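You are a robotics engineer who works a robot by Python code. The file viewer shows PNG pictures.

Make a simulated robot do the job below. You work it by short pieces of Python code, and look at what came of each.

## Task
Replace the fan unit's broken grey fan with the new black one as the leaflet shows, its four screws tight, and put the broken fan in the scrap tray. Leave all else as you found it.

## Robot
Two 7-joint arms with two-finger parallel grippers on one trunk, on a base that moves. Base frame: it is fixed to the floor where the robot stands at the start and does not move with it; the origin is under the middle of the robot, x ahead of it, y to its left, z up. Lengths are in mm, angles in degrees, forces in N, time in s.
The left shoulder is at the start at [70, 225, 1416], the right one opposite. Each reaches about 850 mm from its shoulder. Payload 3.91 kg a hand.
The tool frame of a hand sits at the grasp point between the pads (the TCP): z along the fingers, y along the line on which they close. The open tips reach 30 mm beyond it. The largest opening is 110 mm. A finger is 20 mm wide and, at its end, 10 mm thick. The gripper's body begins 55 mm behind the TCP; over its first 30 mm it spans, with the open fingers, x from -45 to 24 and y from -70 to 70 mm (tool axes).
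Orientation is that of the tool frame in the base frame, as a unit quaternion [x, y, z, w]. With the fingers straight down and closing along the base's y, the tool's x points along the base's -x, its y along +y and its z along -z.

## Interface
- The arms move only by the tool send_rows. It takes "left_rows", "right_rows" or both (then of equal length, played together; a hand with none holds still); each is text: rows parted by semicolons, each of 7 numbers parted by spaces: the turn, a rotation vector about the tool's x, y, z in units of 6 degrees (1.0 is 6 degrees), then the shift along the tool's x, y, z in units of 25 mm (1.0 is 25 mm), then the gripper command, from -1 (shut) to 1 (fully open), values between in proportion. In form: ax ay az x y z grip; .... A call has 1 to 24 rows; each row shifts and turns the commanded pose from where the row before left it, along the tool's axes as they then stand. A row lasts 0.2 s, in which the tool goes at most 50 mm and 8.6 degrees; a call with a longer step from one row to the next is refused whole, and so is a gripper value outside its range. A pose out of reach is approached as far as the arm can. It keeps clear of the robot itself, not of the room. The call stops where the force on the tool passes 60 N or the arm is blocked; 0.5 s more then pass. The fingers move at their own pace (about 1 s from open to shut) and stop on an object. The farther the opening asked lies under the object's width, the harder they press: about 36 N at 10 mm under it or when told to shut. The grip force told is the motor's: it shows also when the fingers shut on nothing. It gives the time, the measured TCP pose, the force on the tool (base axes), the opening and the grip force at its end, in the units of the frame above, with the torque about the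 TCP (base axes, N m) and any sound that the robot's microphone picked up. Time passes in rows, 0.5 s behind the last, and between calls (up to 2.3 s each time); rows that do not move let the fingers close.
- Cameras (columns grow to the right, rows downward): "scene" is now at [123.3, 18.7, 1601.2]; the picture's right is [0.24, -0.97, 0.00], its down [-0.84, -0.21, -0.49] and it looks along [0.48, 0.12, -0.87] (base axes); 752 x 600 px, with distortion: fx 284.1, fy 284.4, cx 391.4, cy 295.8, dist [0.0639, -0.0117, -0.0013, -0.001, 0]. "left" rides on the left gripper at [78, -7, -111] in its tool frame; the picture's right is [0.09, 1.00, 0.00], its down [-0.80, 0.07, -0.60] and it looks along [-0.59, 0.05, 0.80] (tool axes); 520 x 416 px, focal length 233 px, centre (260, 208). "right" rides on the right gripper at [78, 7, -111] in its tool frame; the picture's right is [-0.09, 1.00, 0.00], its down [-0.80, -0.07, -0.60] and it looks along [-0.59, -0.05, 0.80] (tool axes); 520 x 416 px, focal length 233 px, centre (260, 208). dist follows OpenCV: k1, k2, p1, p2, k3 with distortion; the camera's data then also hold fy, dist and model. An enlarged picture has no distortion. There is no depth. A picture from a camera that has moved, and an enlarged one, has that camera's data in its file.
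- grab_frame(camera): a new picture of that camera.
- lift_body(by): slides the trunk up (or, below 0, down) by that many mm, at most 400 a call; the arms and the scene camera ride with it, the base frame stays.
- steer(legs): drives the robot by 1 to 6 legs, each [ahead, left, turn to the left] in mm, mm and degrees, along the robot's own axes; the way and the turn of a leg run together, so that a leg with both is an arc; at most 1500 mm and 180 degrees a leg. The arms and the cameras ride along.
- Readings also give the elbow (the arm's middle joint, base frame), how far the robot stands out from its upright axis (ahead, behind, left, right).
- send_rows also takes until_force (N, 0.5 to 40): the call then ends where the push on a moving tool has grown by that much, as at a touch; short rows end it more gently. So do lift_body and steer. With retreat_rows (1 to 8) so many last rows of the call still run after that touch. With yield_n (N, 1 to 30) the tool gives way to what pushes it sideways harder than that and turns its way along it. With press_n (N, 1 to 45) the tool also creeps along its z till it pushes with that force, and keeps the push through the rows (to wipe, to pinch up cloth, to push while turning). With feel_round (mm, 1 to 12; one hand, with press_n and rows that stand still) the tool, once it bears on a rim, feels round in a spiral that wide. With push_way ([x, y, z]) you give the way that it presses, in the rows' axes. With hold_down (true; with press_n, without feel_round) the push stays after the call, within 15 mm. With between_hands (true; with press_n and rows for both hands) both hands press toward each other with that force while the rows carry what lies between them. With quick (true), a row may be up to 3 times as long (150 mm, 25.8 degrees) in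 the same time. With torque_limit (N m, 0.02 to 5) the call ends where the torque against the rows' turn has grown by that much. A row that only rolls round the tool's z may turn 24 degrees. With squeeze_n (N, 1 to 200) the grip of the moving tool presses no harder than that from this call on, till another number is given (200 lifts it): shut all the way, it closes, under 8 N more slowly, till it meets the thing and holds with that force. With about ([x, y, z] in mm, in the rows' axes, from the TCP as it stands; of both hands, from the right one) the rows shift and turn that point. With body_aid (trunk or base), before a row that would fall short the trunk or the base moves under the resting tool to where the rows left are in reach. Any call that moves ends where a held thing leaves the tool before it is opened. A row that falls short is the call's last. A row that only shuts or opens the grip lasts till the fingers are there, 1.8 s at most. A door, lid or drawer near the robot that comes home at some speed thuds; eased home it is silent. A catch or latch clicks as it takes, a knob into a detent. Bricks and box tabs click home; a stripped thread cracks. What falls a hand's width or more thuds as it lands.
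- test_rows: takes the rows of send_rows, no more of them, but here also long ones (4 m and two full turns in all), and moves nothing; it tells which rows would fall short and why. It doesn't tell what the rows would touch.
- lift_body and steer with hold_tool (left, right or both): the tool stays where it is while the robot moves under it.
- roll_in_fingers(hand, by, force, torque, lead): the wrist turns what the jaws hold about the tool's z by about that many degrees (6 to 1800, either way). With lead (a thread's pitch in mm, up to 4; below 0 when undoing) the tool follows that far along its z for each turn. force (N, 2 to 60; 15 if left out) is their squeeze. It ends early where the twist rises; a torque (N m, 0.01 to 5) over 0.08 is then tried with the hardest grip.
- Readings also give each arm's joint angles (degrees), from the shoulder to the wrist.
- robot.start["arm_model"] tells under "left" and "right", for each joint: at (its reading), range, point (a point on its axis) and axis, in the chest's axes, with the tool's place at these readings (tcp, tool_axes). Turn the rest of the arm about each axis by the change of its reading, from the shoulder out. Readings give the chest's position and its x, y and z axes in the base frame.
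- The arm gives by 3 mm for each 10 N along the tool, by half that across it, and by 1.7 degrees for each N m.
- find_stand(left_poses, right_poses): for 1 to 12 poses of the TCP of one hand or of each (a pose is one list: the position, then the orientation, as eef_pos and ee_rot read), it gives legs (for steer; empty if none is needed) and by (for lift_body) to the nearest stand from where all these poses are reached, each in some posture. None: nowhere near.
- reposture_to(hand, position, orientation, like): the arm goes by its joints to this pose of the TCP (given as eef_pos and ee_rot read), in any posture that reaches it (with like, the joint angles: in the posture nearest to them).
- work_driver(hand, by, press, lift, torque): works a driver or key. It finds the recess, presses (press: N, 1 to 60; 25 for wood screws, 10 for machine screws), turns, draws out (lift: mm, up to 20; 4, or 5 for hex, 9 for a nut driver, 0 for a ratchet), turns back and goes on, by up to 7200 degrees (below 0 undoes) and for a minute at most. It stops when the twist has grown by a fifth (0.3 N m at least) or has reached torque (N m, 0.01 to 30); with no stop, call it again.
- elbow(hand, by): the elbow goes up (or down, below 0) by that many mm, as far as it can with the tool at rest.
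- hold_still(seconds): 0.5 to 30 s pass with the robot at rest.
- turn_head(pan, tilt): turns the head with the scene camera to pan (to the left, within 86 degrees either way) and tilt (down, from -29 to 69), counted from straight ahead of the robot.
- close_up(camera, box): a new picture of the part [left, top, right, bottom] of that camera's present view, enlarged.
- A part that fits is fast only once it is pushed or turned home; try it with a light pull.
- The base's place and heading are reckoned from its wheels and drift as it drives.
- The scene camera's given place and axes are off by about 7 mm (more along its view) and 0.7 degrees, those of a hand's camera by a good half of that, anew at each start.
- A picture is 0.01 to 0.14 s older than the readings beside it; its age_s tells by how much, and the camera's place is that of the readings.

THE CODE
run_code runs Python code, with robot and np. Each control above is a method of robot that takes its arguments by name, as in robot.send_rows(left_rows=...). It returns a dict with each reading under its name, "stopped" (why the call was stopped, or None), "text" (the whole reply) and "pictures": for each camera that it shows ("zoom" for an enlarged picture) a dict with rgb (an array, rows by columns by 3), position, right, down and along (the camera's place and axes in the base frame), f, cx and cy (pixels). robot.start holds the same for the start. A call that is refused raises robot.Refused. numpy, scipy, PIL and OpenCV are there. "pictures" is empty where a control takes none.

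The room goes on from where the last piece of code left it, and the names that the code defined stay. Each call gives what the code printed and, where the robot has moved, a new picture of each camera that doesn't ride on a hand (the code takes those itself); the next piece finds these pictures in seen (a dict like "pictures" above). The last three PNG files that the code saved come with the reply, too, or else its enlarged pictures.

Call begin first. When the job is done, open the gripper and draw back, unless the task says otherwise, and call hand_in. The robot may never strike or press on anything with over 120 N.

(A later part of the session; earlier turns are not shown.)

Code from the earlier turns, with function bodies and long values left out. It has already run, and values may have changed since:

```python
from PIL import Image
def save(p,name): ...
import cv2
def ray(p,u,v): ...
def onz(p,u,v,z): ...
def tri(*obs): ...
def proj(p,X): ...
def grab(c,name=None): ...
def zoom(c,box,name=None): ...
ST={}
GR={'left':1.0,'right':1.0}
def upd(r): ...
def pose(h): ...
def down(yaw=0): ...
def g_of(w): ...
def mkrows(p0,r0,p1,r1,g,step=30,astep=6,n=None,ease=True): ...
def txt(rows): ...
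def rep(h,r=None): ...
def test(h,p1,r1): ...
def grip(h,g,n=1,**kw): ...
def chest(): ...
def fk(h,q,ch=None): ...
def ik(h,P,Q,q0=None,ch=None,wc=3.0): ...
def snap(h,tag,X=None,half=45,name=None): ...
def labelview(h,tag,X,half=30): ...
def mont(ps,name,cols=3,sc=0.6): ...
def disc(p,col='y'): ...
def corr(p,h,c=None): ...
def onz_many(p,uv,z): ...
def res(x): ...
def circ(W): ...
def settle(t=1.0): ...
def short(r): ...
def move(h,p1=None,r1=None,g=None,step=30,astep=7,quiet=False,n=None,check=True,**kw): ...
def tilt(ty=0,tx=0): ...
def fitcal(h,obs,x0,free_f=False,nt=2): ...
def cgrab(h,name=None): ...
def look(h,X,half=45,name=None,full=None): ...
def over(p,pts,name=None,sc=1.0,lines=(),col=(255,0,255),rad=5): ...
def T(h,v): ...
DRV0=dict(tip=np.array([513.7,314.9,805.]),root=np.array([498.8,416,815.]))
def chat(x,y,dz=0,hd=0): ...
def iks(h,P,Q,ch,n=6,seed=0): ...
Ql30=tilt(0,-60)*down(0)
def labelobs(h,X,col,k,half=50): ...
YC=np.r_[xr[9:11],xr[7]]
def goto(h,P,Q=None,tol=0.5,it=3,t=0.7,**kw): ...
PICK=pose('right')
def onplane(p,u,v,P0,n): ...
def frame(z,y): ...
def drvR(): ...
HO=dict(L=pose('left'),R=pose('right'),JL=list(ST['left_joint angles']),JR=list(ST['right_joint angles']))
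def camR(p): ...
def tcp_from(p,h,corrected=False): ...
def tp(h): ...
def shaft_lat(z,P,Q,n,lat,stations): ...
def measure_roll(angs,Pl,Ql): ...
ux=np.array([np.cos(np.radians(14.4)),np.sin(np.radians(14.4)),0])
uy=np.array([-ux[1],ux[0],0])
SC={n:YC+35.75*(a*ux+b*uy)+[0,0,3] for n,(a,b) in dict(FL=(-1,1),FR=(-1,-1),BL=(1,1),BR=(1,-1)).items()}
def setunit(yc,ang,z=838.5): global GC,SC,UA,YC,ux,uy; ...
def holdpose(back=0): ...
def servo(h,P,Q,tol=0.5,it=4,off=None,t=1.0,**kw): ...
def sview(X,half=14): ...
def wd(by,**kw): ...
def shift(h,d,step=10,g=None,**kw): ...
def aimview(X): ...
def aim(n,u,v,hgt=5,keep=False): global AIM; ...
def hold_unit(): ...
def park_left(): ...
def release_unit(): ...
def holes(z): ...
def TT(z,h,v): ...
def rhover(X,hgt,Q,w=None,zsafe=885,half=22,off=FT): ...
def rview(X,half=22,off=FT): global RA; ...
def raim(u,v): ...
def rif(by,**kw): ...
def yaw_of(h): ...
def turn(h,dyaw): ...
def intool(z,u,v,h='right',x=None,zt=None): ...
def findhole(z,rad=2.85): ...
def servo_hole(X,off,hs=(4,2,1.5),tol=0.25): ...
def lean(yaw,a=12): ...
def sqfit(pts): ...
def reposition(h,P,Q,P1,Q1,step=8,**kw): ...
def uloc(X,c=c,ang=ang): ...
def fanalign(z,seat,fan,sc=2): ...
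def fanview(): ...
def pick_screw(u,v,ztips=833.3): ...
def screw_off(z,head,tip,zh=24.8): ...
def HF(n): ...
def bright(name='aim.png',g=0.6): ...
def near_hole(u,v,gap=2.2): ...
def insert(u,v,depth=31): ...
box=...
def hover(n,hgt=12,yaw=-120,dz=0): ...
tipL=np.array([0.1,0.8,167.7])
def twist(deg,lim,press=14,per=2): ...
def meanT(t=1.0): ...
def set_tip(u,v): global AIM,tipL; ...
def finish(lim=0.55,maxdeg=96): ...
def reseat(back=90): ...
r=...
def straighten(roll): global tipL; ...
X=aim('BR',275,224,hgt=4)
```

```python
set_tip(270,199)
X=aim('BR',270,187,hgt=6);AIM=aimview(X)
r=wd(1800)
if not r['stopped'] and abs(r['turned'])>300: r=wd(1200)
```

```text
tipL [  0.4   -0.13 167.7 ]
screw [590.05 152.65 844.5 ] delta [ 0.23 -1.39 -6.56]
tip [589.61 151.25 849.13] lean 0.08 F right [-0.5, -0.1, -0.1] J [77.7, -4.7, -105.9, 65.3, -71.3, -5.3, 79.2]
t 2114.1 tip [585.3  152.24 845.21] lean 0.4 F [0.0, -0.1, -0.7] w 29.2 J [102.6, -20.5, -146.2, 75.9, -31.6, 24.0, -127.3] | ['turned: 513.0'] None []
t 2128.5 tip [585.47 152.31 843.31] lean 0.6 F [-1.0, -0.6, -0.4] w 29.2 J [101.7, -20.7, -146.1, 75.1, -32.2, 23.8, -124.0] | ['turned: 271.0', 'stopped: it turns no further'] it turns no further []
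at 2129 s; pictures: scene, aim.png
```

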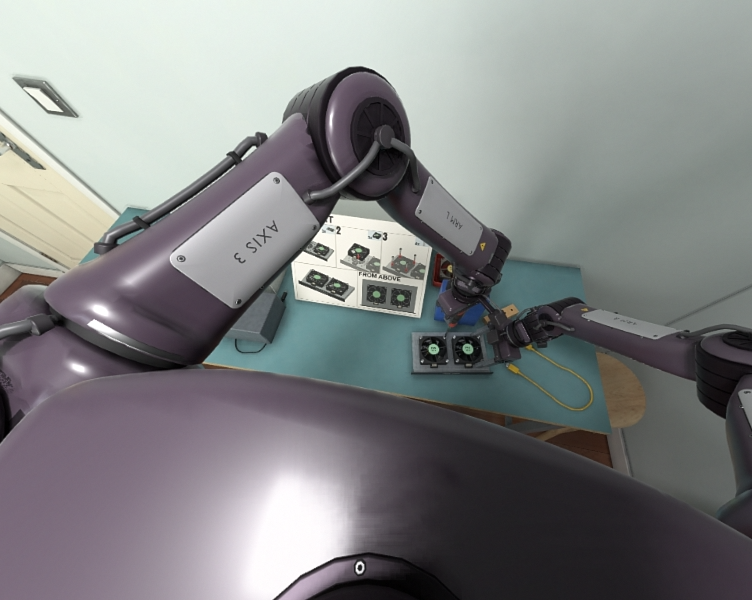

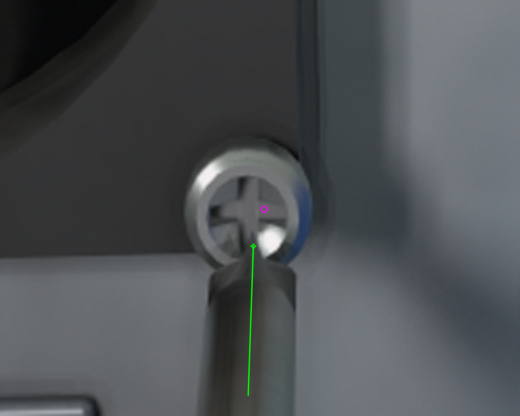

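```python
SC['BR'][:2]=[588.5,152]
AIM=hover('BR',hgt=14,dz=0.5,yaw=-110)
zb=look('right',SC['BR'],25,'a.png')
```

```text
tip [592.62 152.02 854.88] lean 0.22 F right [-2.8, 1.2, -0.7] J [76.9, -3.9, -102.9, 65.2, -73.6, -7.0, 50.2]
at 2140 s; pictures: scene, aim.png, a.png
```

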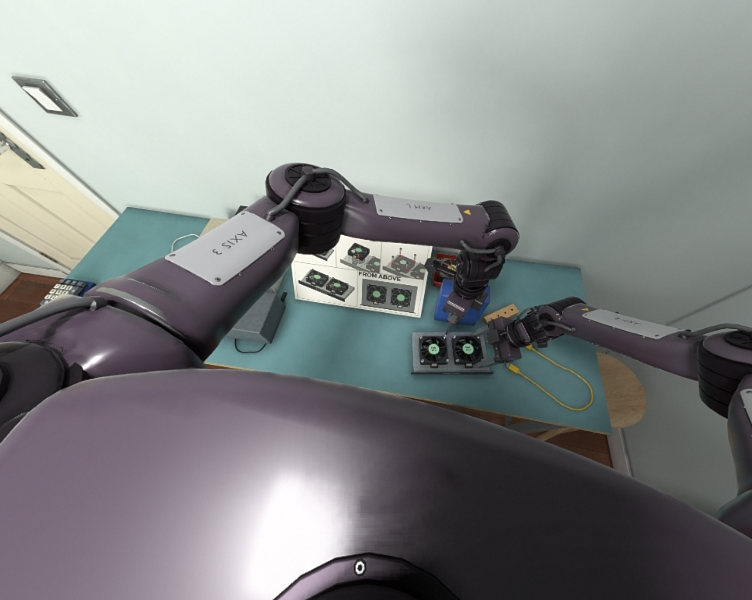

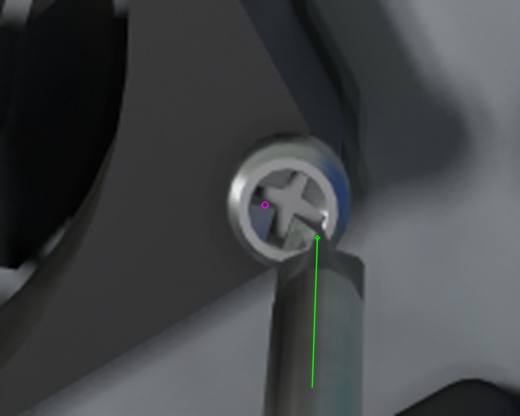

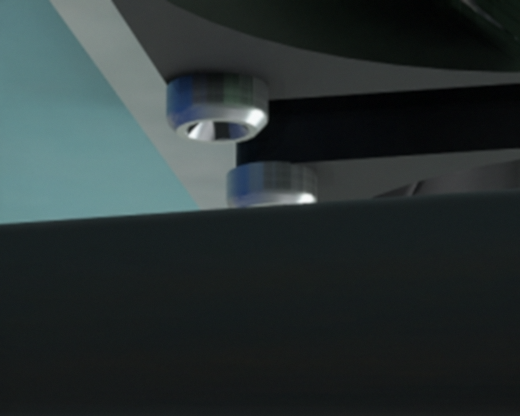

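```python
set_tip(323,223)
X=aim('BR',289,210,hgt=4)
def engage(roll):
    n=max(1,int(np.ceil(abs(roll)/6)))
    upd(robot.send_rows(left_rows=txt([[0,0,roll/n/6,0,0,0,-1]]*n),about=list(tipL)));settle(0.7)
    r=shift('left',[0,0,-12],step=0.8,until_force=5);settle(0.5)
    upd(robot.send_rows(left_rows=txt([[0]*6+[-1]]*5),press_n=14));print('tip',T('left',tipL),ST['left_ft_torque'],ST['left_joint angles'])
    return look('left',T('left',tipL),16)
z0=engage(22)
r=twist(96,0.55,press=16,per=4)
z1=look('left',T('left',tipL),16);mont([z0,z1],'a.png',cols=2,sc=1);print(ST['left_joint angles'])
```

```text
tipL [  0.45   0.19 167.7 ]
screw [590.06 151.25 842.3 ] delta [-2.87 -0.69 -8.58]
STOP stopped in row 13 (left hand): the force on the tool changed by as much as was asked; the 
tip [587.59 151.1  841.42] [0.13, -0.2, 0.06] [77.4, -4.7, -107.5, 66.0, -69.6, -5.8, 30.3]
turned 95.0 T [0.14, -0.05, 0.49] F [1.3, 1.1, 16.9] tipz 839.6  []
[89.0, -9.9, -125.8, 70.1, -55.4, 10.2, -52.8]
at 2155 s; pictures: scene, a.png
```

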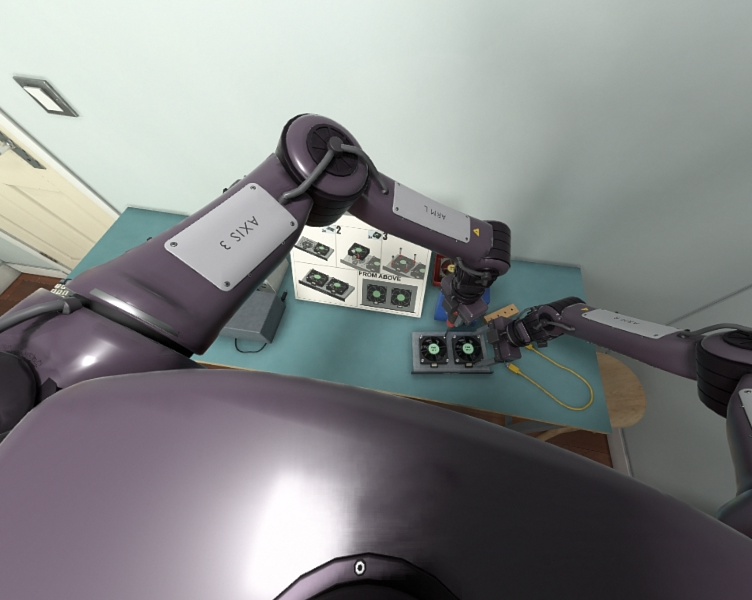

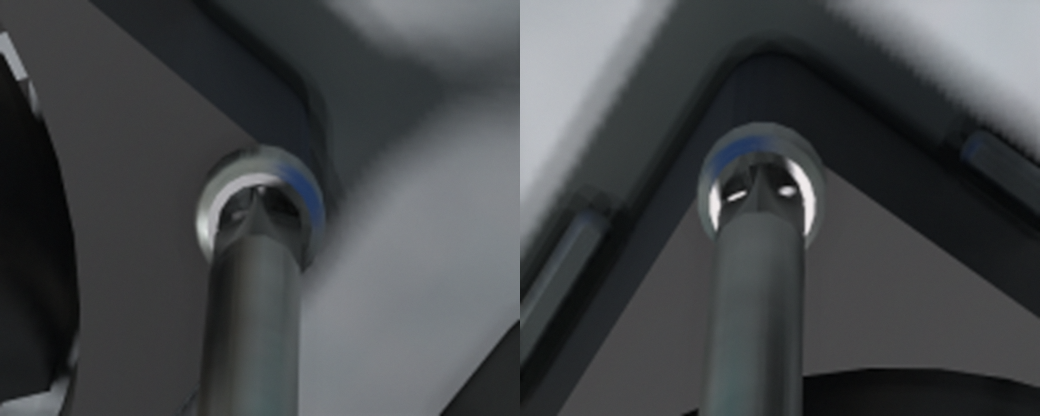

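```python
upd(robot.send_rows(left_rows=txt([[0,0,-2/6,0,0,0,-1]]+[[0]*6+[-1]]*2),about=list(tipL),press_n=16));t0=ST['left_ft_torque'][2];print(t0)
r=twist(24,0.6-t0,press=16,per=3)
AIM=hover('FR',hgt=14,dz=0.5,yaw=-110)
```

```text
-0.01
turned 22.6 T [0.07, -0.05, 0.59] F [0.0, 0.3, 14.6] tipz 840.3  []
tip [522.13 134.33 856.55] lean 0.15 F right [-1.9, -0.5, 1.2] J [79.4, -4.7, -107.5, 79.6, -71.6, -7.8, 65.5]
at 2169 s; pictures: scene, aim.png
```

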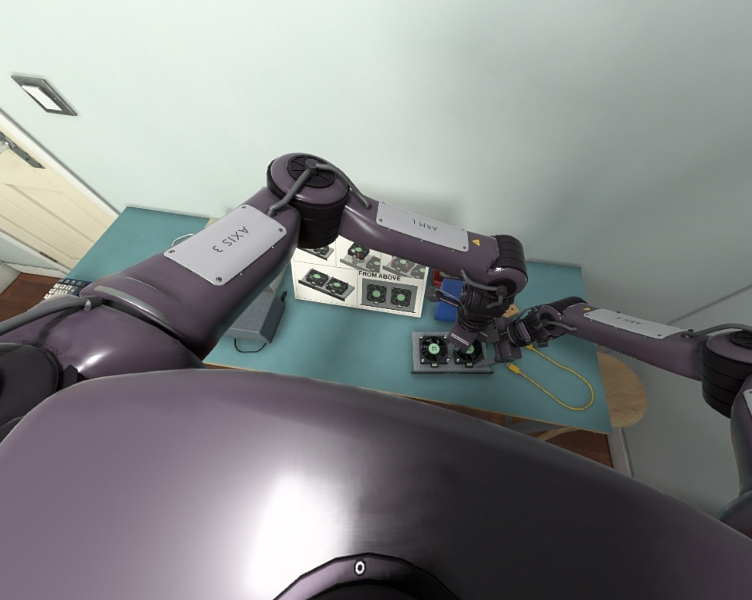

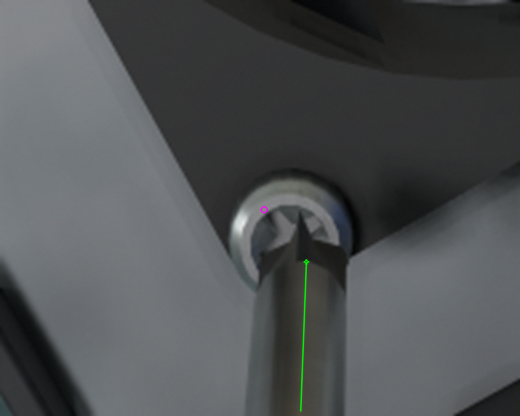

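```python
set_tip(300,211)
X=aim('FR',292,242,hgt=4)
z0=engage(-38)
t0=ST['left_ft_torque'][2]
r=twist(39,0.6-t0,press=14,per=3)
z1=look('left',T('left',tipL),16);mont([z0,z1],'a.png',cols=2,sc=1);print(ST['left_joint angles'])
```

```text
tipL [  2.78  -0.44 167.7 ]
screw [520.35 132.29 842.3 ] delta [ -1.96  -4.46 -10.25]
STOP stopped in row 11 (left hand): the force on the tool changed by as much as was asked; the 
tip [519.02 134.65 839.61] [0.33, 0.17, -0.06] [74.9, -5.5, -105.6, 75.5, -72.6, -11.3, 99.8]
turned 14.9 T [-0.09, 0.11, 0.04] F [-0.8, -0.2, -0.6] tipz 839.8 stopped in row 7 (left hand): the torque grew by the amount asked; the commanded pose is now the measured one []
[76.5, -5.7, -107.5, 76.0, -70.8, -9.1, 85.6]
at 2181 s; pictures: scene, a.png
```

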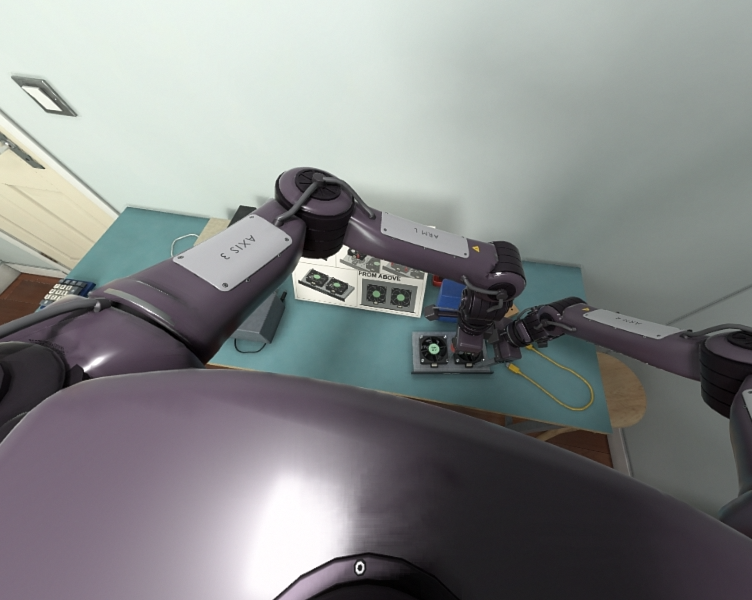

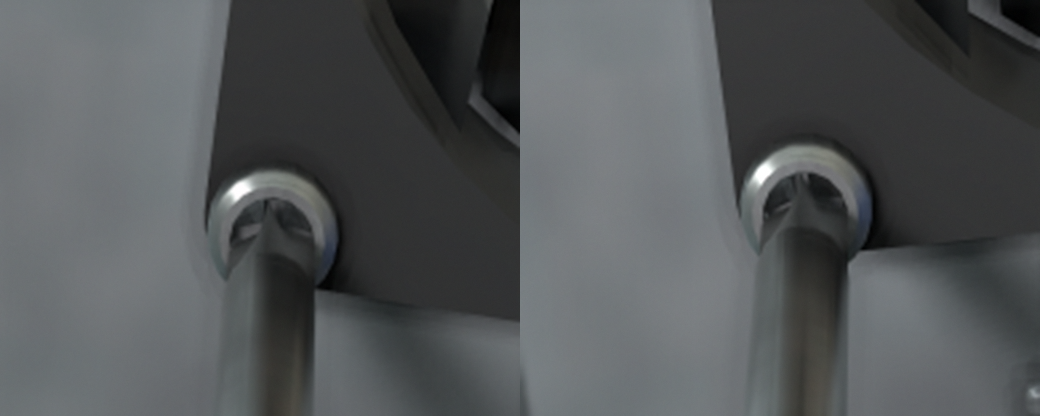

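```python
shift('left',[0,0,40],step=6);settle(0.5)
move('left',[520,260,1070],tilt(0,-12)*down(-60),quiet=True)
move('left',[500,340,1090],tilt(0,-30)*down(-20))
release_unit()
za=look('right',YC,45);Image.fromarray(cv2.resize(za['rgb'],None,fx=2,fy=2,interpolation=cv2.INTER_CUBIC)).save('a.png')
p=grab('scene');u,v=proj(p,YC-50*uy);zoom('scene',[u-48,v-38,u+48,v+38],'b.png');
```

```text
left p [ 501.1  342.4 1092. ] z [-0.   -0.5  -0.87] y [ 0.34  0.81 -0.47] F [0.1, -0.1, -1.5] T [0.0, 0.01, -0.02] w 29.1 gf 34.2 J [71.9, 63.0, -94.9, 122.1, -51.3, -0.9, 123.4] 
right p [577.9  44.  849.3] z [-0.13  0.48 -0.87] y [-0.97 -0.25  0.  ] F [0.0, -1.0, -0.1] T [0.03, 0.0, 0.0] w 100.0 gf 0.1 J [61.5, 32.3, -119.3, 59.7, -29.4, 27.0, 21.0]
at 2193 s; pictures: scene, a.png, b.png
```

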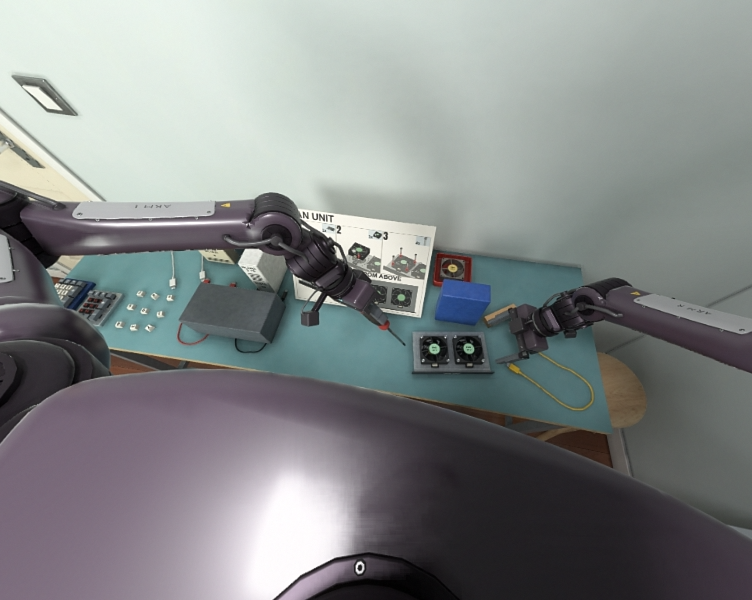

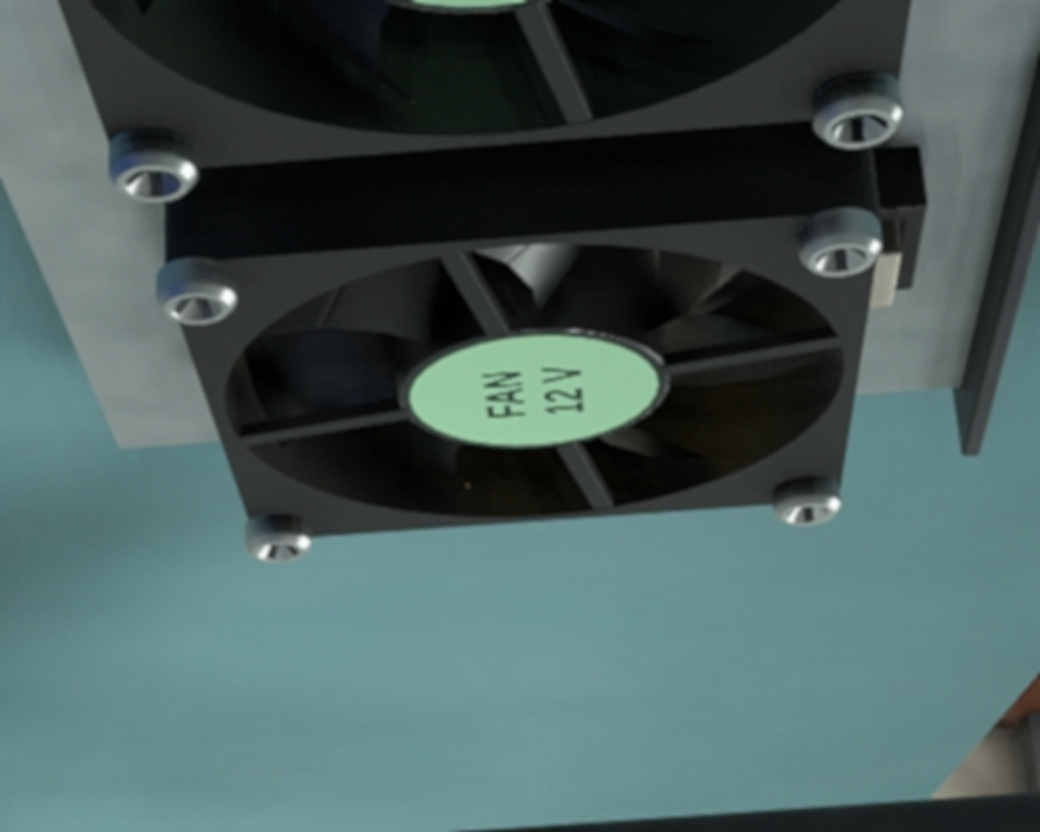

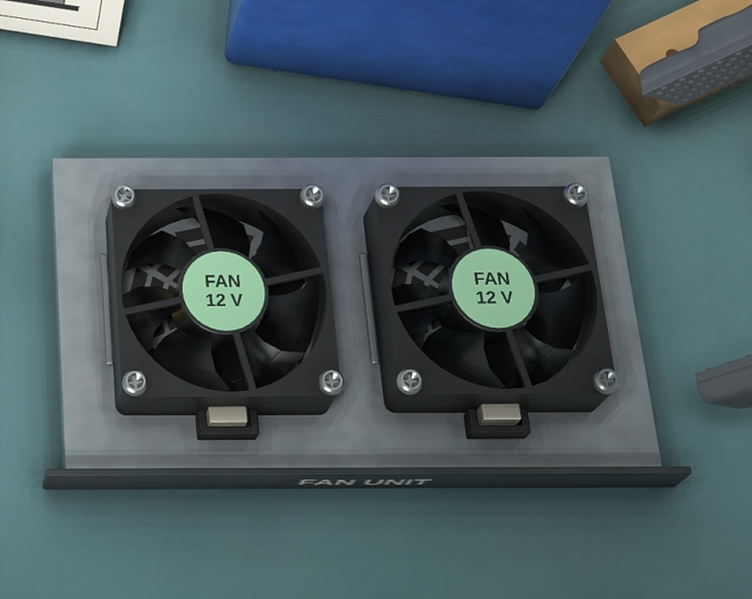

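```python
print(HO); print(PICK); print(DRV0); print(tipL)
rep('left'); rep('right')
```

```text
{'L': (array([ 510.6,  376. , 1029.9]), Rotation.from_matrix(array([[-0.98, -0.18, -0.  ],
                            [-0.1 ,  0.55, -0.83],
                            [ 0.15, -0.82, -0.55]]))), 'R': (array([ 510.3,  319.9, 1020.9]), Rotation.from_matrix(array([[ 0.  , -1.  , -0.  ],
                            [-0.87, -0.  ,  0.5 ],
                            [-0.5 ,  0.  , -0.87]]))), 'JL': [19.0, 50.3, -45.9, 107.2, -51.7, 7.4, 127.1], 'JR': [55.7, 39.4, -82.3, 109.0, -56.3, -14.4, 54.9]}
(array([497.8, 428.8, 834.2]), Rotation.from_matrix(array([[ 0.15, -0.99, -0.  ],
                            [-0.99, -0.15, -0.  ],
                            [ 0.  ,  0.  , -1.  ]])))
{'tip': array([513.7, 314.9, 805. ]), 'root': array([498.8, 416. , 815. ])}
[  2.78  -0.44 167.7 ]
left p [ 501.3  342.2 1092.2] z [-0.   -0.5  -0.87] y [ 0.34  0.81 -0.47] F [-0.3, 0.1, -0.8] T [0.03, -0.02, 0.02] w 29.1 gf 33.4 J [71.9, 62.9, -94.8, 122.1, -51.3, -0.9, 123.5] 
right p [585.8  12.4 921.9] z [-0.12  0.48 -0.87] y [-0.97 -0.25 -0.  ] F [0.5, 0.1, -0.2] T [-0.04, -0.01, 0.0] w 100.0 gf 0.0 J [71.0, 42.8, -118.4, 73.1, -36.5, 26.0, 20.2]
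at 2193 s; pictures: none, as the robot has not moved
```

```python
print({k:v for k,v in ST.items() if 'base' in k or 'chest' in k or 'trunk' in k or 'stand' in k})
p,q=pose('right')
shift('right',[0,-10,50],step=20)
r=move('right',np.array([480,-35,1000.]),tilt(-10,20)*down(100),step=25)
settle(0.7); rep('right'); rep('left')
print(ST['text'])
```

```text
{'trunk travel left (down, up)': [-938.0, 2.0], 'stands out': [536.0, 265.0, 551.0, 492.0], 'chest position': [138.3, 228.4, 1442.7], 'chest axes': [[0.9999, -0.0094, -0.0039], [0.0094, 1.0, 0.0], [0.0039, -0.0001, 1.0]]}
right p [477.6 -34.5 999. ] z [ 0.16  0.34 -0.93] y [-0.96 -0.16 -0.23] F [0.1, -0.4, -0.5] T [-0.02, 0.01, 0.01] w 100.0 gf 0.0 J [79.2, 78.5, -122.1, 117.5, -32.5, -7.6, 15.6] 
right p [478.  -34.4 998.9] z [ 0.16  0.34 -0.93] y [-0.96 -0.16 -0.23] F [-0.2, -0.3, -0.2] T [0.04, 0.01, 0.0] w 100.0 gf 0.0 J [79.2, 78.4, -122.1, 117.4, -32.5, -7.6, 15.6] 
left p [ 500.1  341.2 1091. ] z [-0.   -0.5  -0.87] y [ 0.34  0.81 -0.47] F [-0.5, 0.4, -0.5] T [0.0, 0.01, 0.03] w 29.1 gf 33.6 J [72.1, 62.9, -94.7, 122.1, -51.5, -0.7, 123.7] 
time_s: 2196.9
left_eef_pos: [500.1, 341.2, 1091.0]
left_ee_rot: [0.169, 0.952, -0.253, 0.044]
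left_wrist_force: [-0.5, 0.4, -0.5]
left_mean force: [0.05, -0.13, -0.8]
left_ft_torque: [0.0, 0.01, 0.03]
left_gripper_width: 29.1
left_finger_force: 33.6
left_joint angles: [72.1, 62.9, -94.7, 122.1, -51.5, -0.7, 123.7]
left_elbow: [353.8, 708.7, 1391.9]
right_eef_pos: [478.0, -34.4, 998.9]
right_ee_rot: [0.761, -0.62, -0.045, -0.188]
right_wrist_force: [-0.2, -0.3, -0.2]
right_mean force: [-0.18, 0.28, 0.04]
right_ft_torque: [0.04, 0.01, 0.0]
right_gripper_width: 100.0
right_finger_force: 0.0
right_joint angles: [79.2, 78.4, -122.1, 117.4, -32.5, -7.6, 15.6]
right_elbow: [270.7, -291.1, 1416.4]
trunk travel left (down, up): [-938.0, 2.0]
robot x, y, heading: [135.7, 231.2, -0.5]
stands out: [423.0, 265.0, 550.0, 588.0]
chest position: [136.2, 228.7, 1440.3]
chest axes: [[1.0, -0.0094, -0.003], [0.0094, 1.0, 0.0004], [0.003, -0.0005, 1.0]]
head pan, tilt: [14.0, 60.3]
at 2197 s; pictures: scene
```

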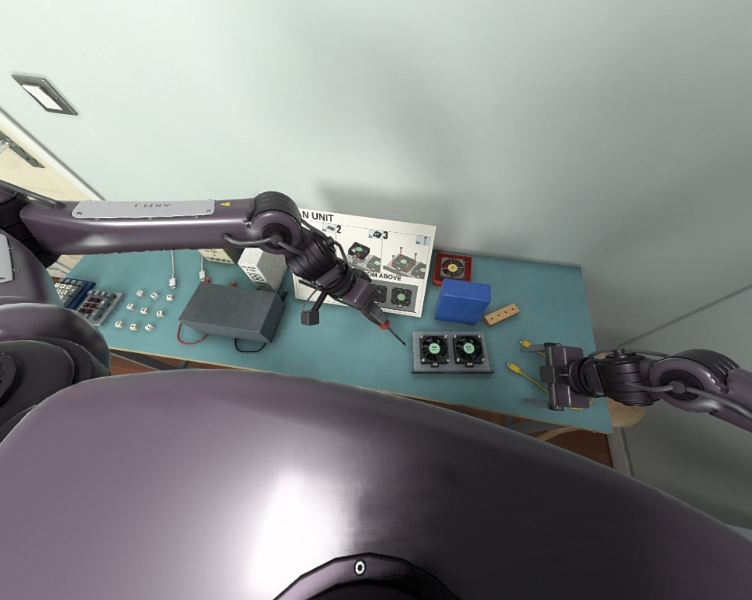

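```python
r=upd(robot.steer(legs=[[0,95,0]]))
print(r['stopped'], ST['robot x, y, heading'], ST['chest position'])
rep('left'); rep('right')
print(test('left',*HO['L']))
PR,QR=HO['R']
print(test('right',PR-QR.apply([0,0,70]),QR))
```

```text
None [130.6, 329.0, -0.6] [136.7, 333.9, 1440.1]
left p [ 501.6  444.2 1090.7] z [-0.   -0.5  -0.87] y [ 0.34  0.81 -0.47] F [0.4, 0.5, -0.7] T [0.01, 0.0, 0.0] w 29.1 gf 33.5 J [72.1, 62.9, -94.7, 122.1, -51.5, -0.7, 123.6] 
right p [479.9  68.1 999.7] z [ 0.16  0.34 -0.93] y [-0.96 -0.16 -0.23] F [0.4, -0.1, 0.0] T [-0.02, 0.0, 0.03] w 100.0 gf 0.0 J [79.2, 78.4, -122.0, 117.5, -32.6, -7.6, 15.6] 
every row is in reach
every row is in reach
at 2199 s; pictures: scene
```

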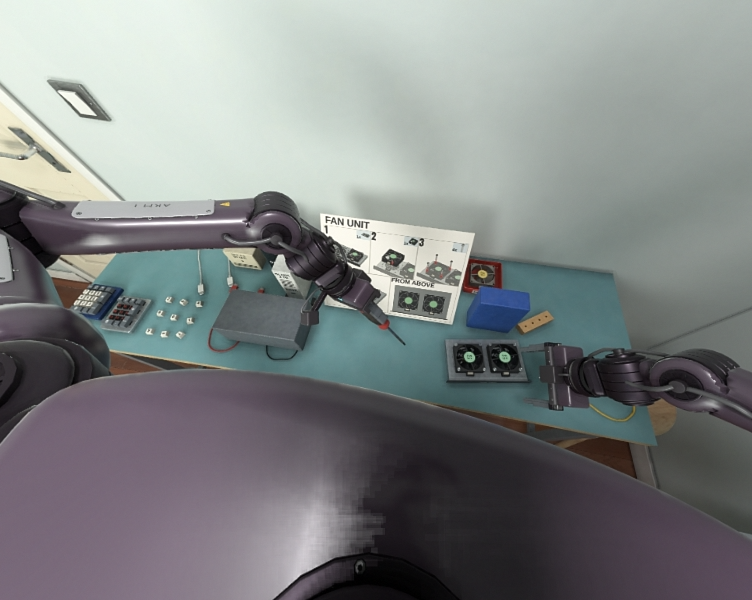

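```python
goto('left',*HO['L'],step=20,it=2)
PR,QR=HO['R']
GR['right']=g_of(60)
move('right',np.array([505,200,1090.]),QR,step=25)
goto('right',PR-QR.apply([0,0,80]),QR,step=20,it=2)
pr=cgrab('right','r.png'); pl=cgrab('left','l.png')
```

```text
left p [ 509.9  376.6 1028.5] z [-0.   -0.83 -0.55] y [-0.18  0.54 -0.82] F [0.5, 0.3, -1.4] T [0.06, 0.01, 0.01] w 29.1 gf 33.8 J [50.4, 56.5, -91.8, 105.8, -24.4, 15.6, 137.6] 
right p [ 509.   200.4 1091.5] z [-0.    0.49 -0.87] y [-1. -0.  0.] F [-0.7, -0.1, 0.4] T [0.01, 0.01, 0.01] w 60.3 gf 0.0 J [84.1, 61.6, -108.9, 120.2, -46.0, 3.2, 53.3] 
right p [ 510.3  281.1 1090.5] z [-0.01  0.5  -0.86] y [-1.   -0.    0.01] F [1.0, 0.0, -0.4] T [-0.02, 0.02, 0.02] w 60.3 gf 0.0 J [84.1, 47.5, -108.1, 118.4, -44.0, -1.7, 64.7] 
at 2209 s; pictures: scene, r.png, l.png
```

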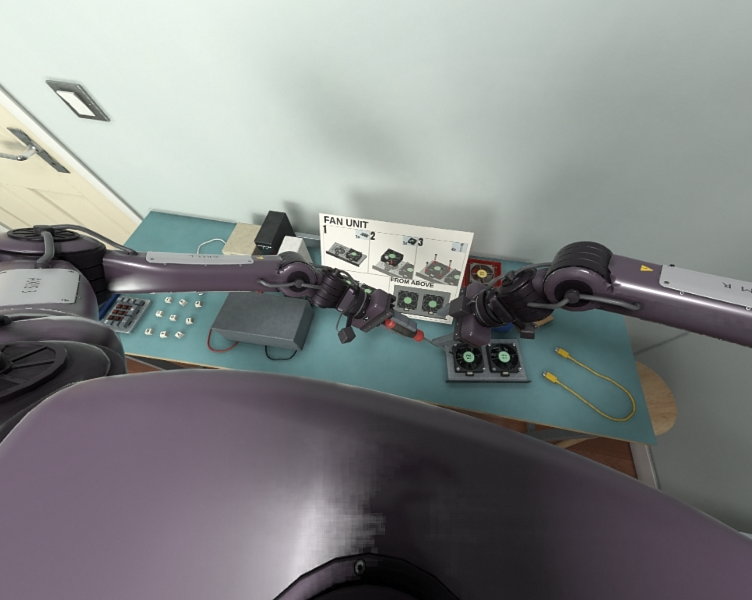

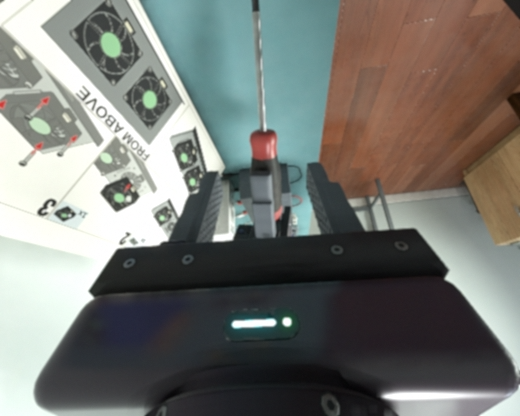

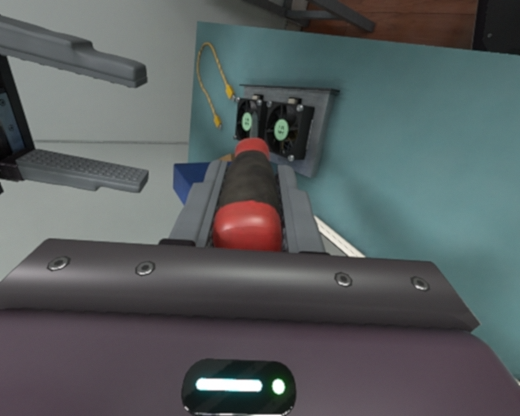

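```python
tip=T('left',tipL); pL,qL=pose('left')
ax=(tip-pL)/np.linalg.norm(tip-pL)
root=tip-ax*102.7
PR,QR=HO['R']
print(tip,root,ax, QR.inv().apply(root-PR), QR.inv().apply(tip-PR))
print('pick: root',PICK[1].inv().apply(DRV0['root']-PICK[0]),'tip',PICK[1].inv().apply(DRV0['tip']-PICK[0]))
over(pr,[tip,root,PR,PR+QR.apply([0,0,20])],'r.png',2.0,lines=[(tip,pL)])
```

```text
[506.58 237.51 938.64] [508.61 323.29 995.07] [-0.02 -0.84 -0.55] [ 9.9   1.62 24.1 ] [112.39   3.7   30.41]
pick: root [12.72  0.93 19.25] tip [114.87   1.58  29.68]
at 2209 s; pictures: r.png
```

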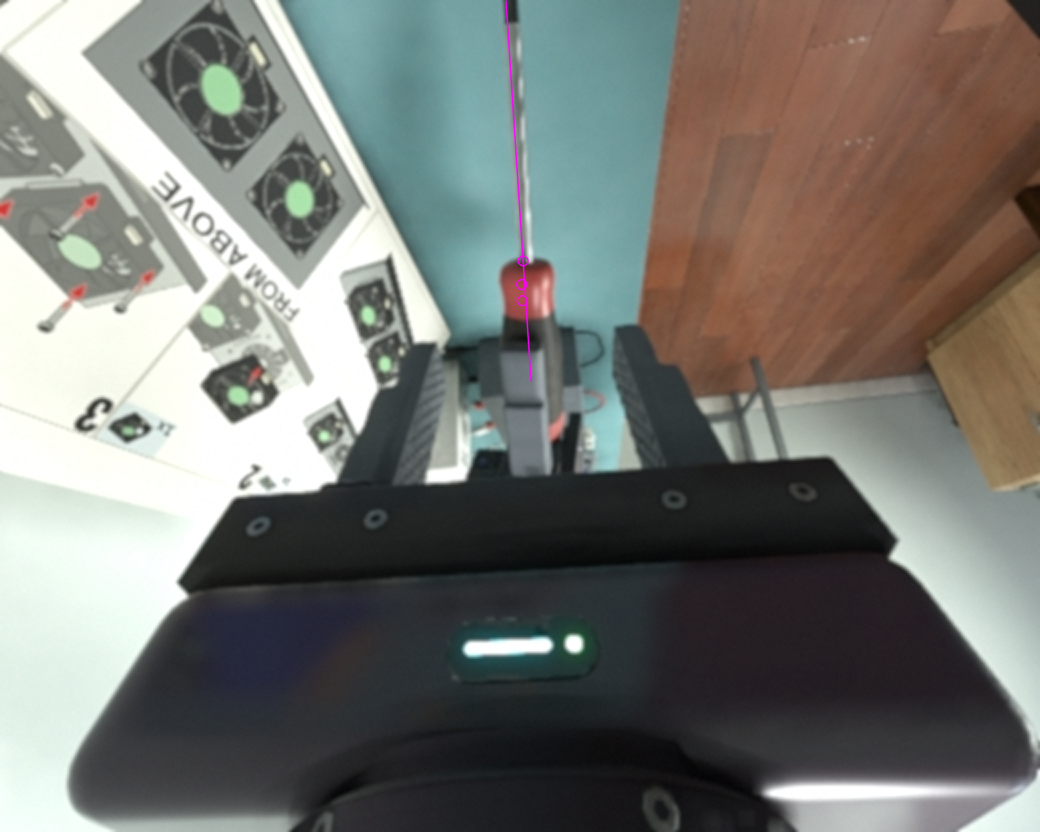

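```python
PR2=PR+QR.apply([-2,2.5,4.5])
goto('right',PR2-QR.apply([0,0,50]),QR,step=15,it=1)
r=move('right',PR2,QR,step=8,until_force=4)
settle(0.7); rep('right'); rep('left')
pr=cgrab('right','r.png'); pl=cgrab('left','l.png')
```

```text
right p [ 507.6  297.  1062.1] z [ 0.    0.5  -0.87] y [-1.   -0.   -0.01] F [0.2, -0.2, -0.2] T [-0.02, -0.02, 0.0] w 60.3 gf 0.0 J [80.2, 43.2, -109.1, 115.2, -41.3, -5.3, 63.5] 
right p [ 507.7  325.4 1017.1] z [-0.01  0.49 -0.87] y [-1.   -0.    0.01] F [0.2, 1.1, -0.5] T [0.02, -0.01, -0.03] w 60.3 gf 0.1 J [74.7, 35.6, -110.8, 107.0, -37.1, -7.3, 61.6] 
right p [ 507.8  325.3 1017.3] z [-0.01  0.49 -0.87] y [-1.   -0.    0.01] F [-0.4, -0.8, 0.3] T [0.02, 0.05, -0.01] w 60.3 gf 0.1 J [74.8, 35.7, -110.8, 107.0, -37.1, -7.2, 61.6] 
left p [ 508.3  379.1 1031.1] z [-0.   -0.83 -0.55] y [-0.18  0.54 -0.82] F [-0.3, 0.0, -0.5] T [0.06, 0.02, -0.04] w 29.1 gf 33.6 J [52.2, 56.6, -94.1, 105.9, -23.0, 15.8, 138.2]
at 2214 s; pictures: scene, r.png, l.png
```

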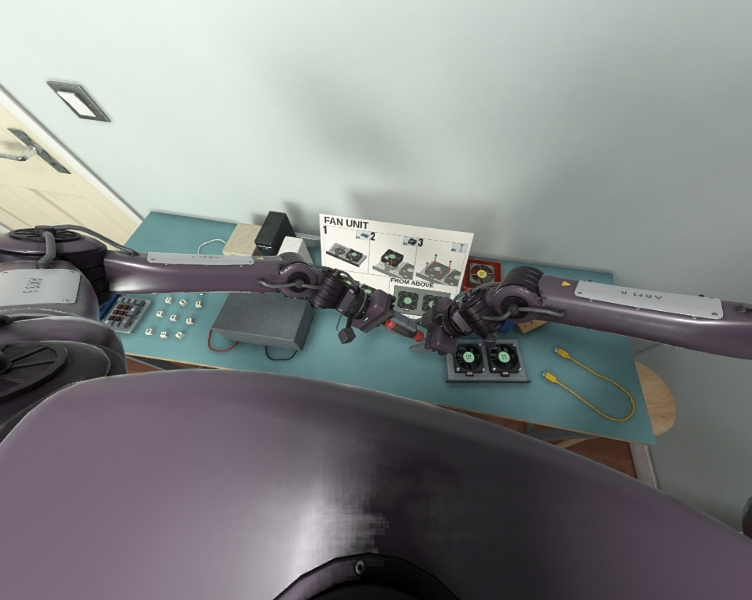

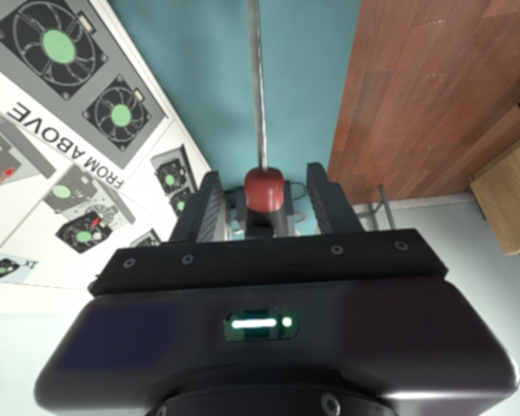

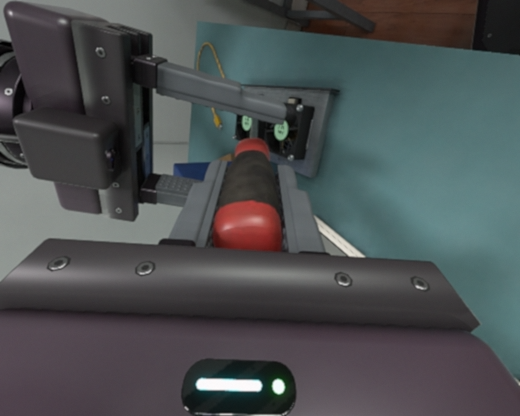

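```python
def rootR():
    tip=T('left',tipL); pL,qL=pose('left')
    ax=(tip-pL)/np.linalg.norm(tip-pL); root=tip-ax*102.7
    p,q=pose('right'); return q.inv().apply(root-p), q.inv().apply(tip-p)
print(rootR())
a,b=rootR()
d=np.array([a[0]-12.5,0,a[2]-18.5]); print(d)
p,q=pose('right')
if np.linalg.norm(d)>1.5:
    shift('right',q.apply(d),step=4,until_force=4); settle(0.7)
print(rootR()); rep('right'); rep('left')
grip('right',g_of(36),n=2); settle(0.5)
pr=cgrab('right','r.png'); rep('left')
```

```text
(array([11.26,  0.55, 18.73]), array([113.72,   2.33,  25.43]))
[-1.24  0.    0.23]
(array([11.26,  0.55, 18.73]), array([113.72,   2.33,  25.43]))
right p [ 507.8  325.3 1017.3] z [-0.01  0.49 -0.87] y [-1.   -0.    0.01] F [-0.4, -0.8, 0.3] T [0.02, 0.05, -0.01] w 60.3 gf 0.1 J [74.8, 35.7, -110.8, 107.0, -37.1, -7.2, 61.6] 
left p [ 508.3  379.1 1031.1] z [-0.   -0.83 -0.55] y [-0.18  0.54 -0.82] F [-0.3, 0.0, -0.5] T [0.06, 0.02, -0.04] w 29.1 gf 33.6 J [52.2, 56.6, -94.1, 105.9, -23.0, 15.8, 138.2] 
right p [ 508.9  325.3 1016.5] z [-0.01  0.49 -0.87] y [-1.   -0.    0.01] F [0.5, -0.4, -0.5] T [0.03, -0.02, -0.01] w 36.2 gf 0.0 J [74.8, 35.6, -110.8, 106.9, -37.2, -7.1, 61.6] 
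left p [ 508.3  379.1 1031. ] z [-0.   -0.83 -0.55] y [-0.18  0.54 -0.82] F [-0.2, -0.5, -2.2] T [0.06, -0.01, 0.01] w 28.8 gf 33.8 J [52.2, 56.5, -94.1, 105.9, -23.0, 15.8, 138.2]
at 2216 s; pictures: scene, r.png
```

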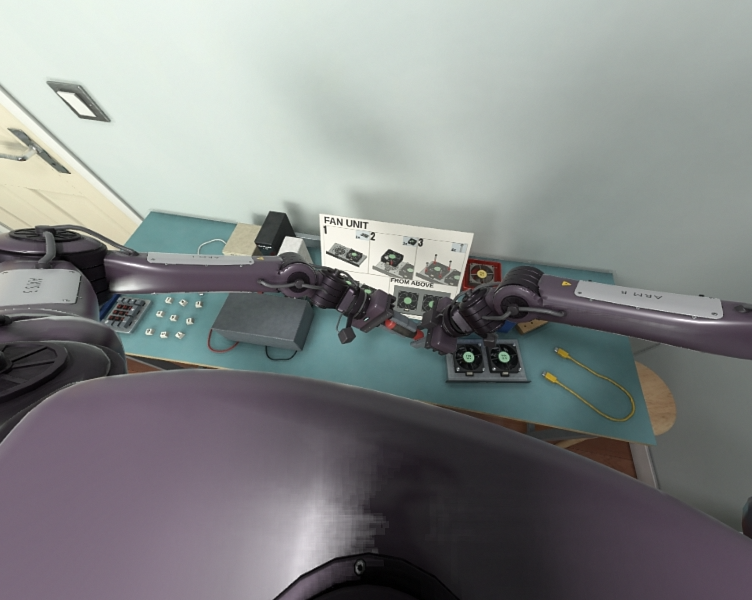

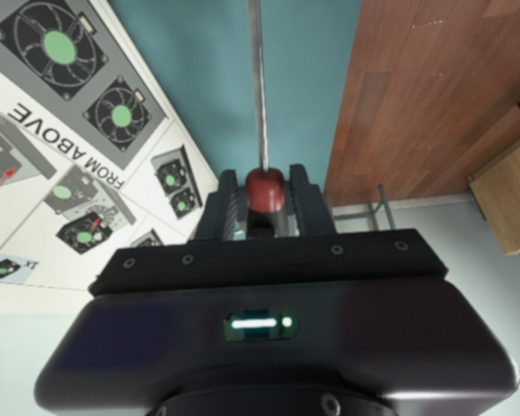

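```python
grip('right',-1,n=2,squeeze_n=200); settle(0.7); rep('right'); rep('left')
pr=cgrab('right','r.png'); pl=cgrab('left','l.png')
RR=rootR(); print(RR)
```

```text
right p [ 508.5  325.4 1016.8] z [-0.02  0.5  -0.86] y [-1.   -0.01  0.01] F [-1.7, 0.7, -0.4] T [0.01, 0.03, 0.07] w 26.9 gf 35.8 J [74.6, 35.9, -110.7, 106.8, -36.9, -6.6, 61.3] 
right p [ 508.5  325.4 1016.7] z [-0.01  0.5  -0.86] y [-1.   -0.01  0.01] F [-2.4, 0.7, 0.5] T [0.04, 0.02, 0.09] w 26.9 gf 36.0 J [74.6, 35.9, -110.7, 106.8, -36.9, -6.6, 61.3] 
left p [ 508.8  379.1 1031. ] z [ 0.   -0.83 -0.55] y [-0.18  0.54 -0.82] F [3.0, -0.8, -1.4] T [0.05, -0.05, 0.08] w 28.8 gf 32.9 J [52.1, 56.6, -94.1, 105.9, -22.9, 15.7, 138.2] 
(array([11.3 ,  0.36, 17.98]), array([113.85,   1.53,  23.4 ]))
at 2217 s; pictures: scene, r.png, l.png
```

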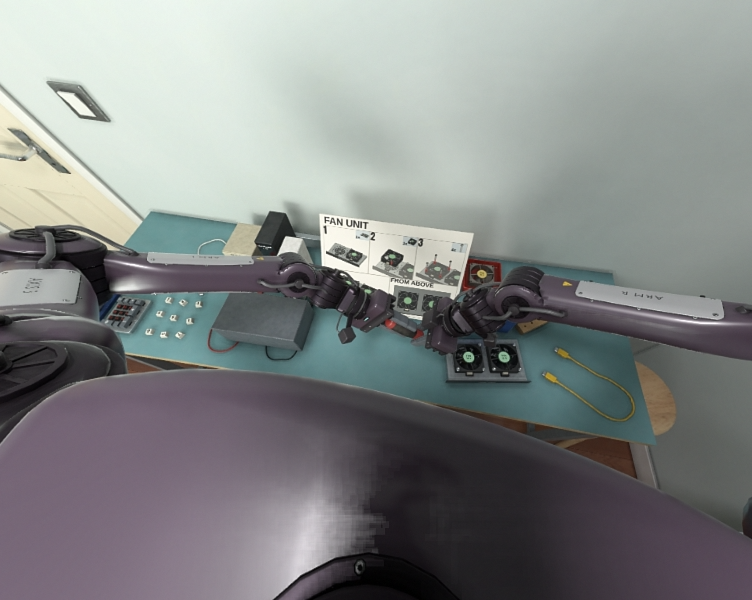

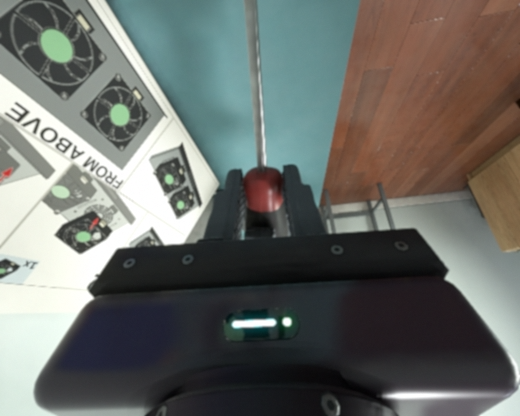

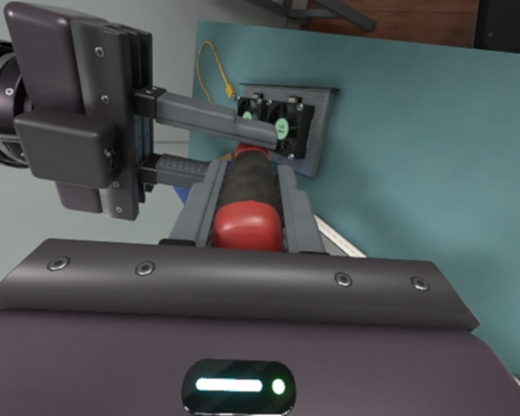

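```python
grip('left',g_of(62),n=2); settle(0.5); rep('right')
pl=cgrab('left','l0.png')
p,q=pose('left')
r=shift('left',-q.apply([0,0,110]),step=12,until_force=5)
settle(0.5); rep('left'); rep('right')
pr=cgrab('right','r.png'); pl=cgrab('left','l.png')
```

```text
left p [ 511.2  376.9 1031. ] z [-0.01 -0.83 -0.56] y [-0.18  0.55 -0.82] F [-0.6, 0.8, -0.4] T [-0.01, 0.02, -0.01] w 62.0 gf 0.0 J [52.6, 56.1, -94.1, 105.8, -23.8, 15.5, 138.4] 
right p [ 508.5  325.8 1016.3] z [-0.    0.5  -0.87] y [-1. -0.  0.] F [0.0, 0.0, 0.3] T [0.01, 0.03, -0.03] w 26.9 gf 36.2 J [74.6, 35.8, -110.8, 107.1, -36.8, -7.6, 61.5] 
left p [ 511.   470.3 1090.3] z [-0.01 -0.83 -0.56] y [-0.18  0.55 -0.82] F [-0.2, -0.5, -0.5] T [0.02, -0.01, 0.0] w 62.0 gf 0.1 J [56.9, 73.5, -89.9, 113.0, -31.5, 26.4, 137.0] 
right p [ 508.4  325.9 1017. ] z [-0.    0.5  -0.87] y [-1. -0.  0.] F [-0.4, -0.5, 0.0] T [0.01, 0.03, 0.03] w 26.9 gf 35.6 J [74.6, 35.8, -110.8, 107.1, -36.8, -7.5, 61.4]
at 2225 s; pictures: scene, l0.png, r.png, l.png
```

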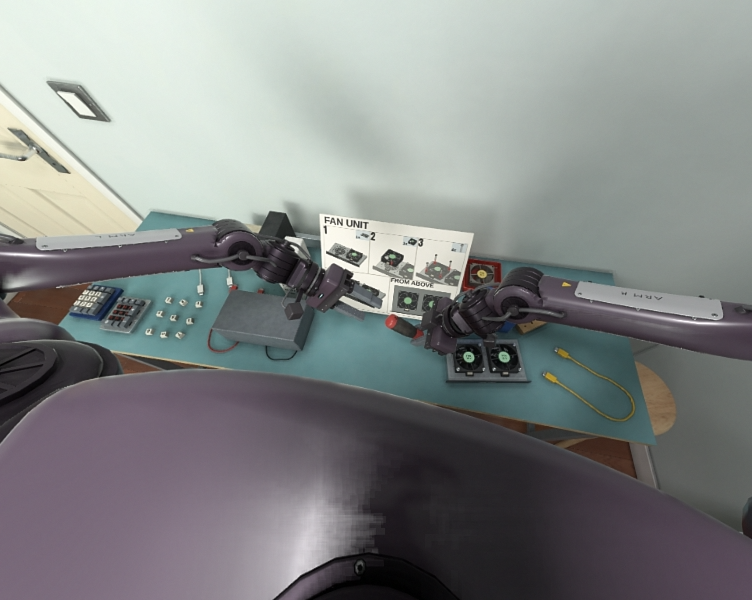

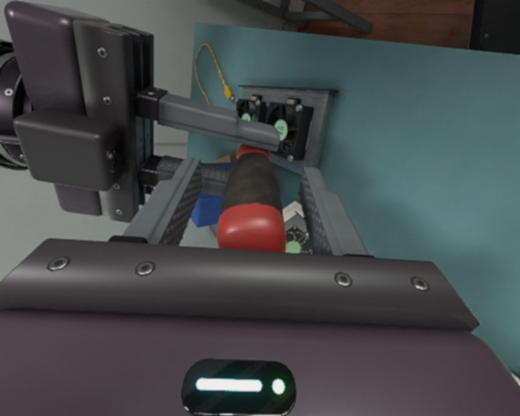

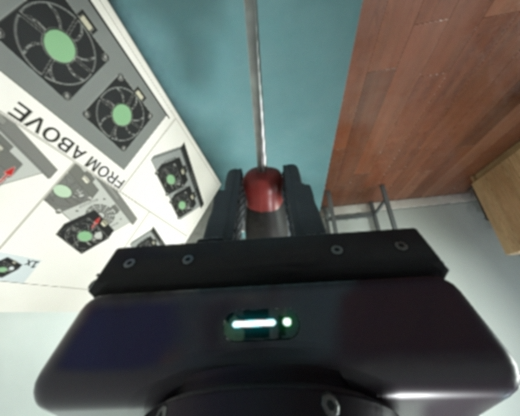

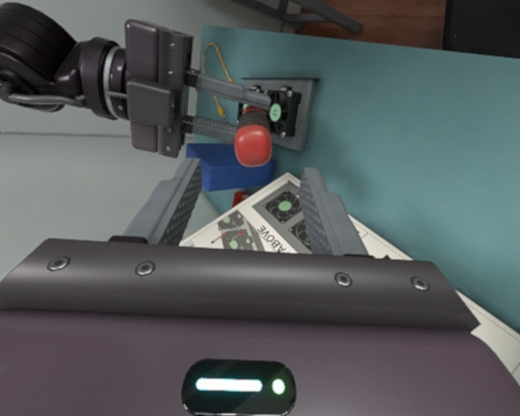

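```python
print(Ql30.apply([0,0,1]),Ql30.apply([0,1,0]))
move('left',np.array([500,640,1120.]),Ql30,step=25)
print(test('right',np.array([497,400,930.]),down(95)))
move('right',np.array([502,360,990.]),tilt(0,12)*down(93),step=15,astep=4)
move('right',np.array([497,400,930.]),down(95),step=15,astep=4)
print(test('right',PICK[0]+[0,0,40],PICK[1])); print(test('right',*PICK))
settle(0.5); rep('right'); rep('left')
pr=cgrab('right','r.png'); pl=cgrab('left','l.png')
```

```text
[ 0.   -0.87 -0.5 ] [ 0.    0.5  -0.87]
left p [ 500.8  640.  1120.2] z [ 0.   -0.87 -0.5 ] y [-0.    0.5  -0.87] F [-0.4, -0.3, -0.5] T [0.02, -0.03, -0.01] w 62.0 gf 0.1 J [57.7, 88.6, -87.2, 99.9, -45.5, 53.0, 107.8] 
every row is in reach
right p [499.8 361.4 990.7] z [-0.    0.21 -0.98] y [-1.   -0.05 -0.01] F [0.6, 0.4, -0.9] T [-0.02, 0.03, -0.02] w 26.9 gf 35.8 J [75.8, 15.4, -111.2, 96.8, -54.2, -14.1, 73.8] 
right p [498.6 397.9 932.3] z [ 0.    0.01 -1.  ] y [-1.   -0.09 -0.  ] F [0.5, 0.0, -0.5] T [0.02, 0.0, -0.01] w 26.9 gf 35.9 J [70.8, -4.5, -116.1, 75.4, -61.2, -12.8, 75.4] 
every row is in reach
every row is in reach
right p [497.5 398.7 931.7] z [ 0.    0.01 -1.  ] y [-1.   -0.09 -0.  ] F [-0.7, -0.1, -0.2] T [-0.02, -0.02, -0.02] w 26.9 gf 35.7 J [70.8, -4.6, -116.1, 75.3, -61.2, -12.7, 75.4] 
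left p [ 501.9  640.5 1119.6] z [ 0.   -0.87 -0.5 ] y [-0.    0.5  -0.87] F [-0.3, 0.2, 0.3] T [0.04, -0.02, -0.03] w 62.0 gf 0.0 J [58.0, 88.9, -87.0, 100.5, -45.7, 52.9, 108.2]
at 2231 s; pictures: scene, r.png, l.png
```

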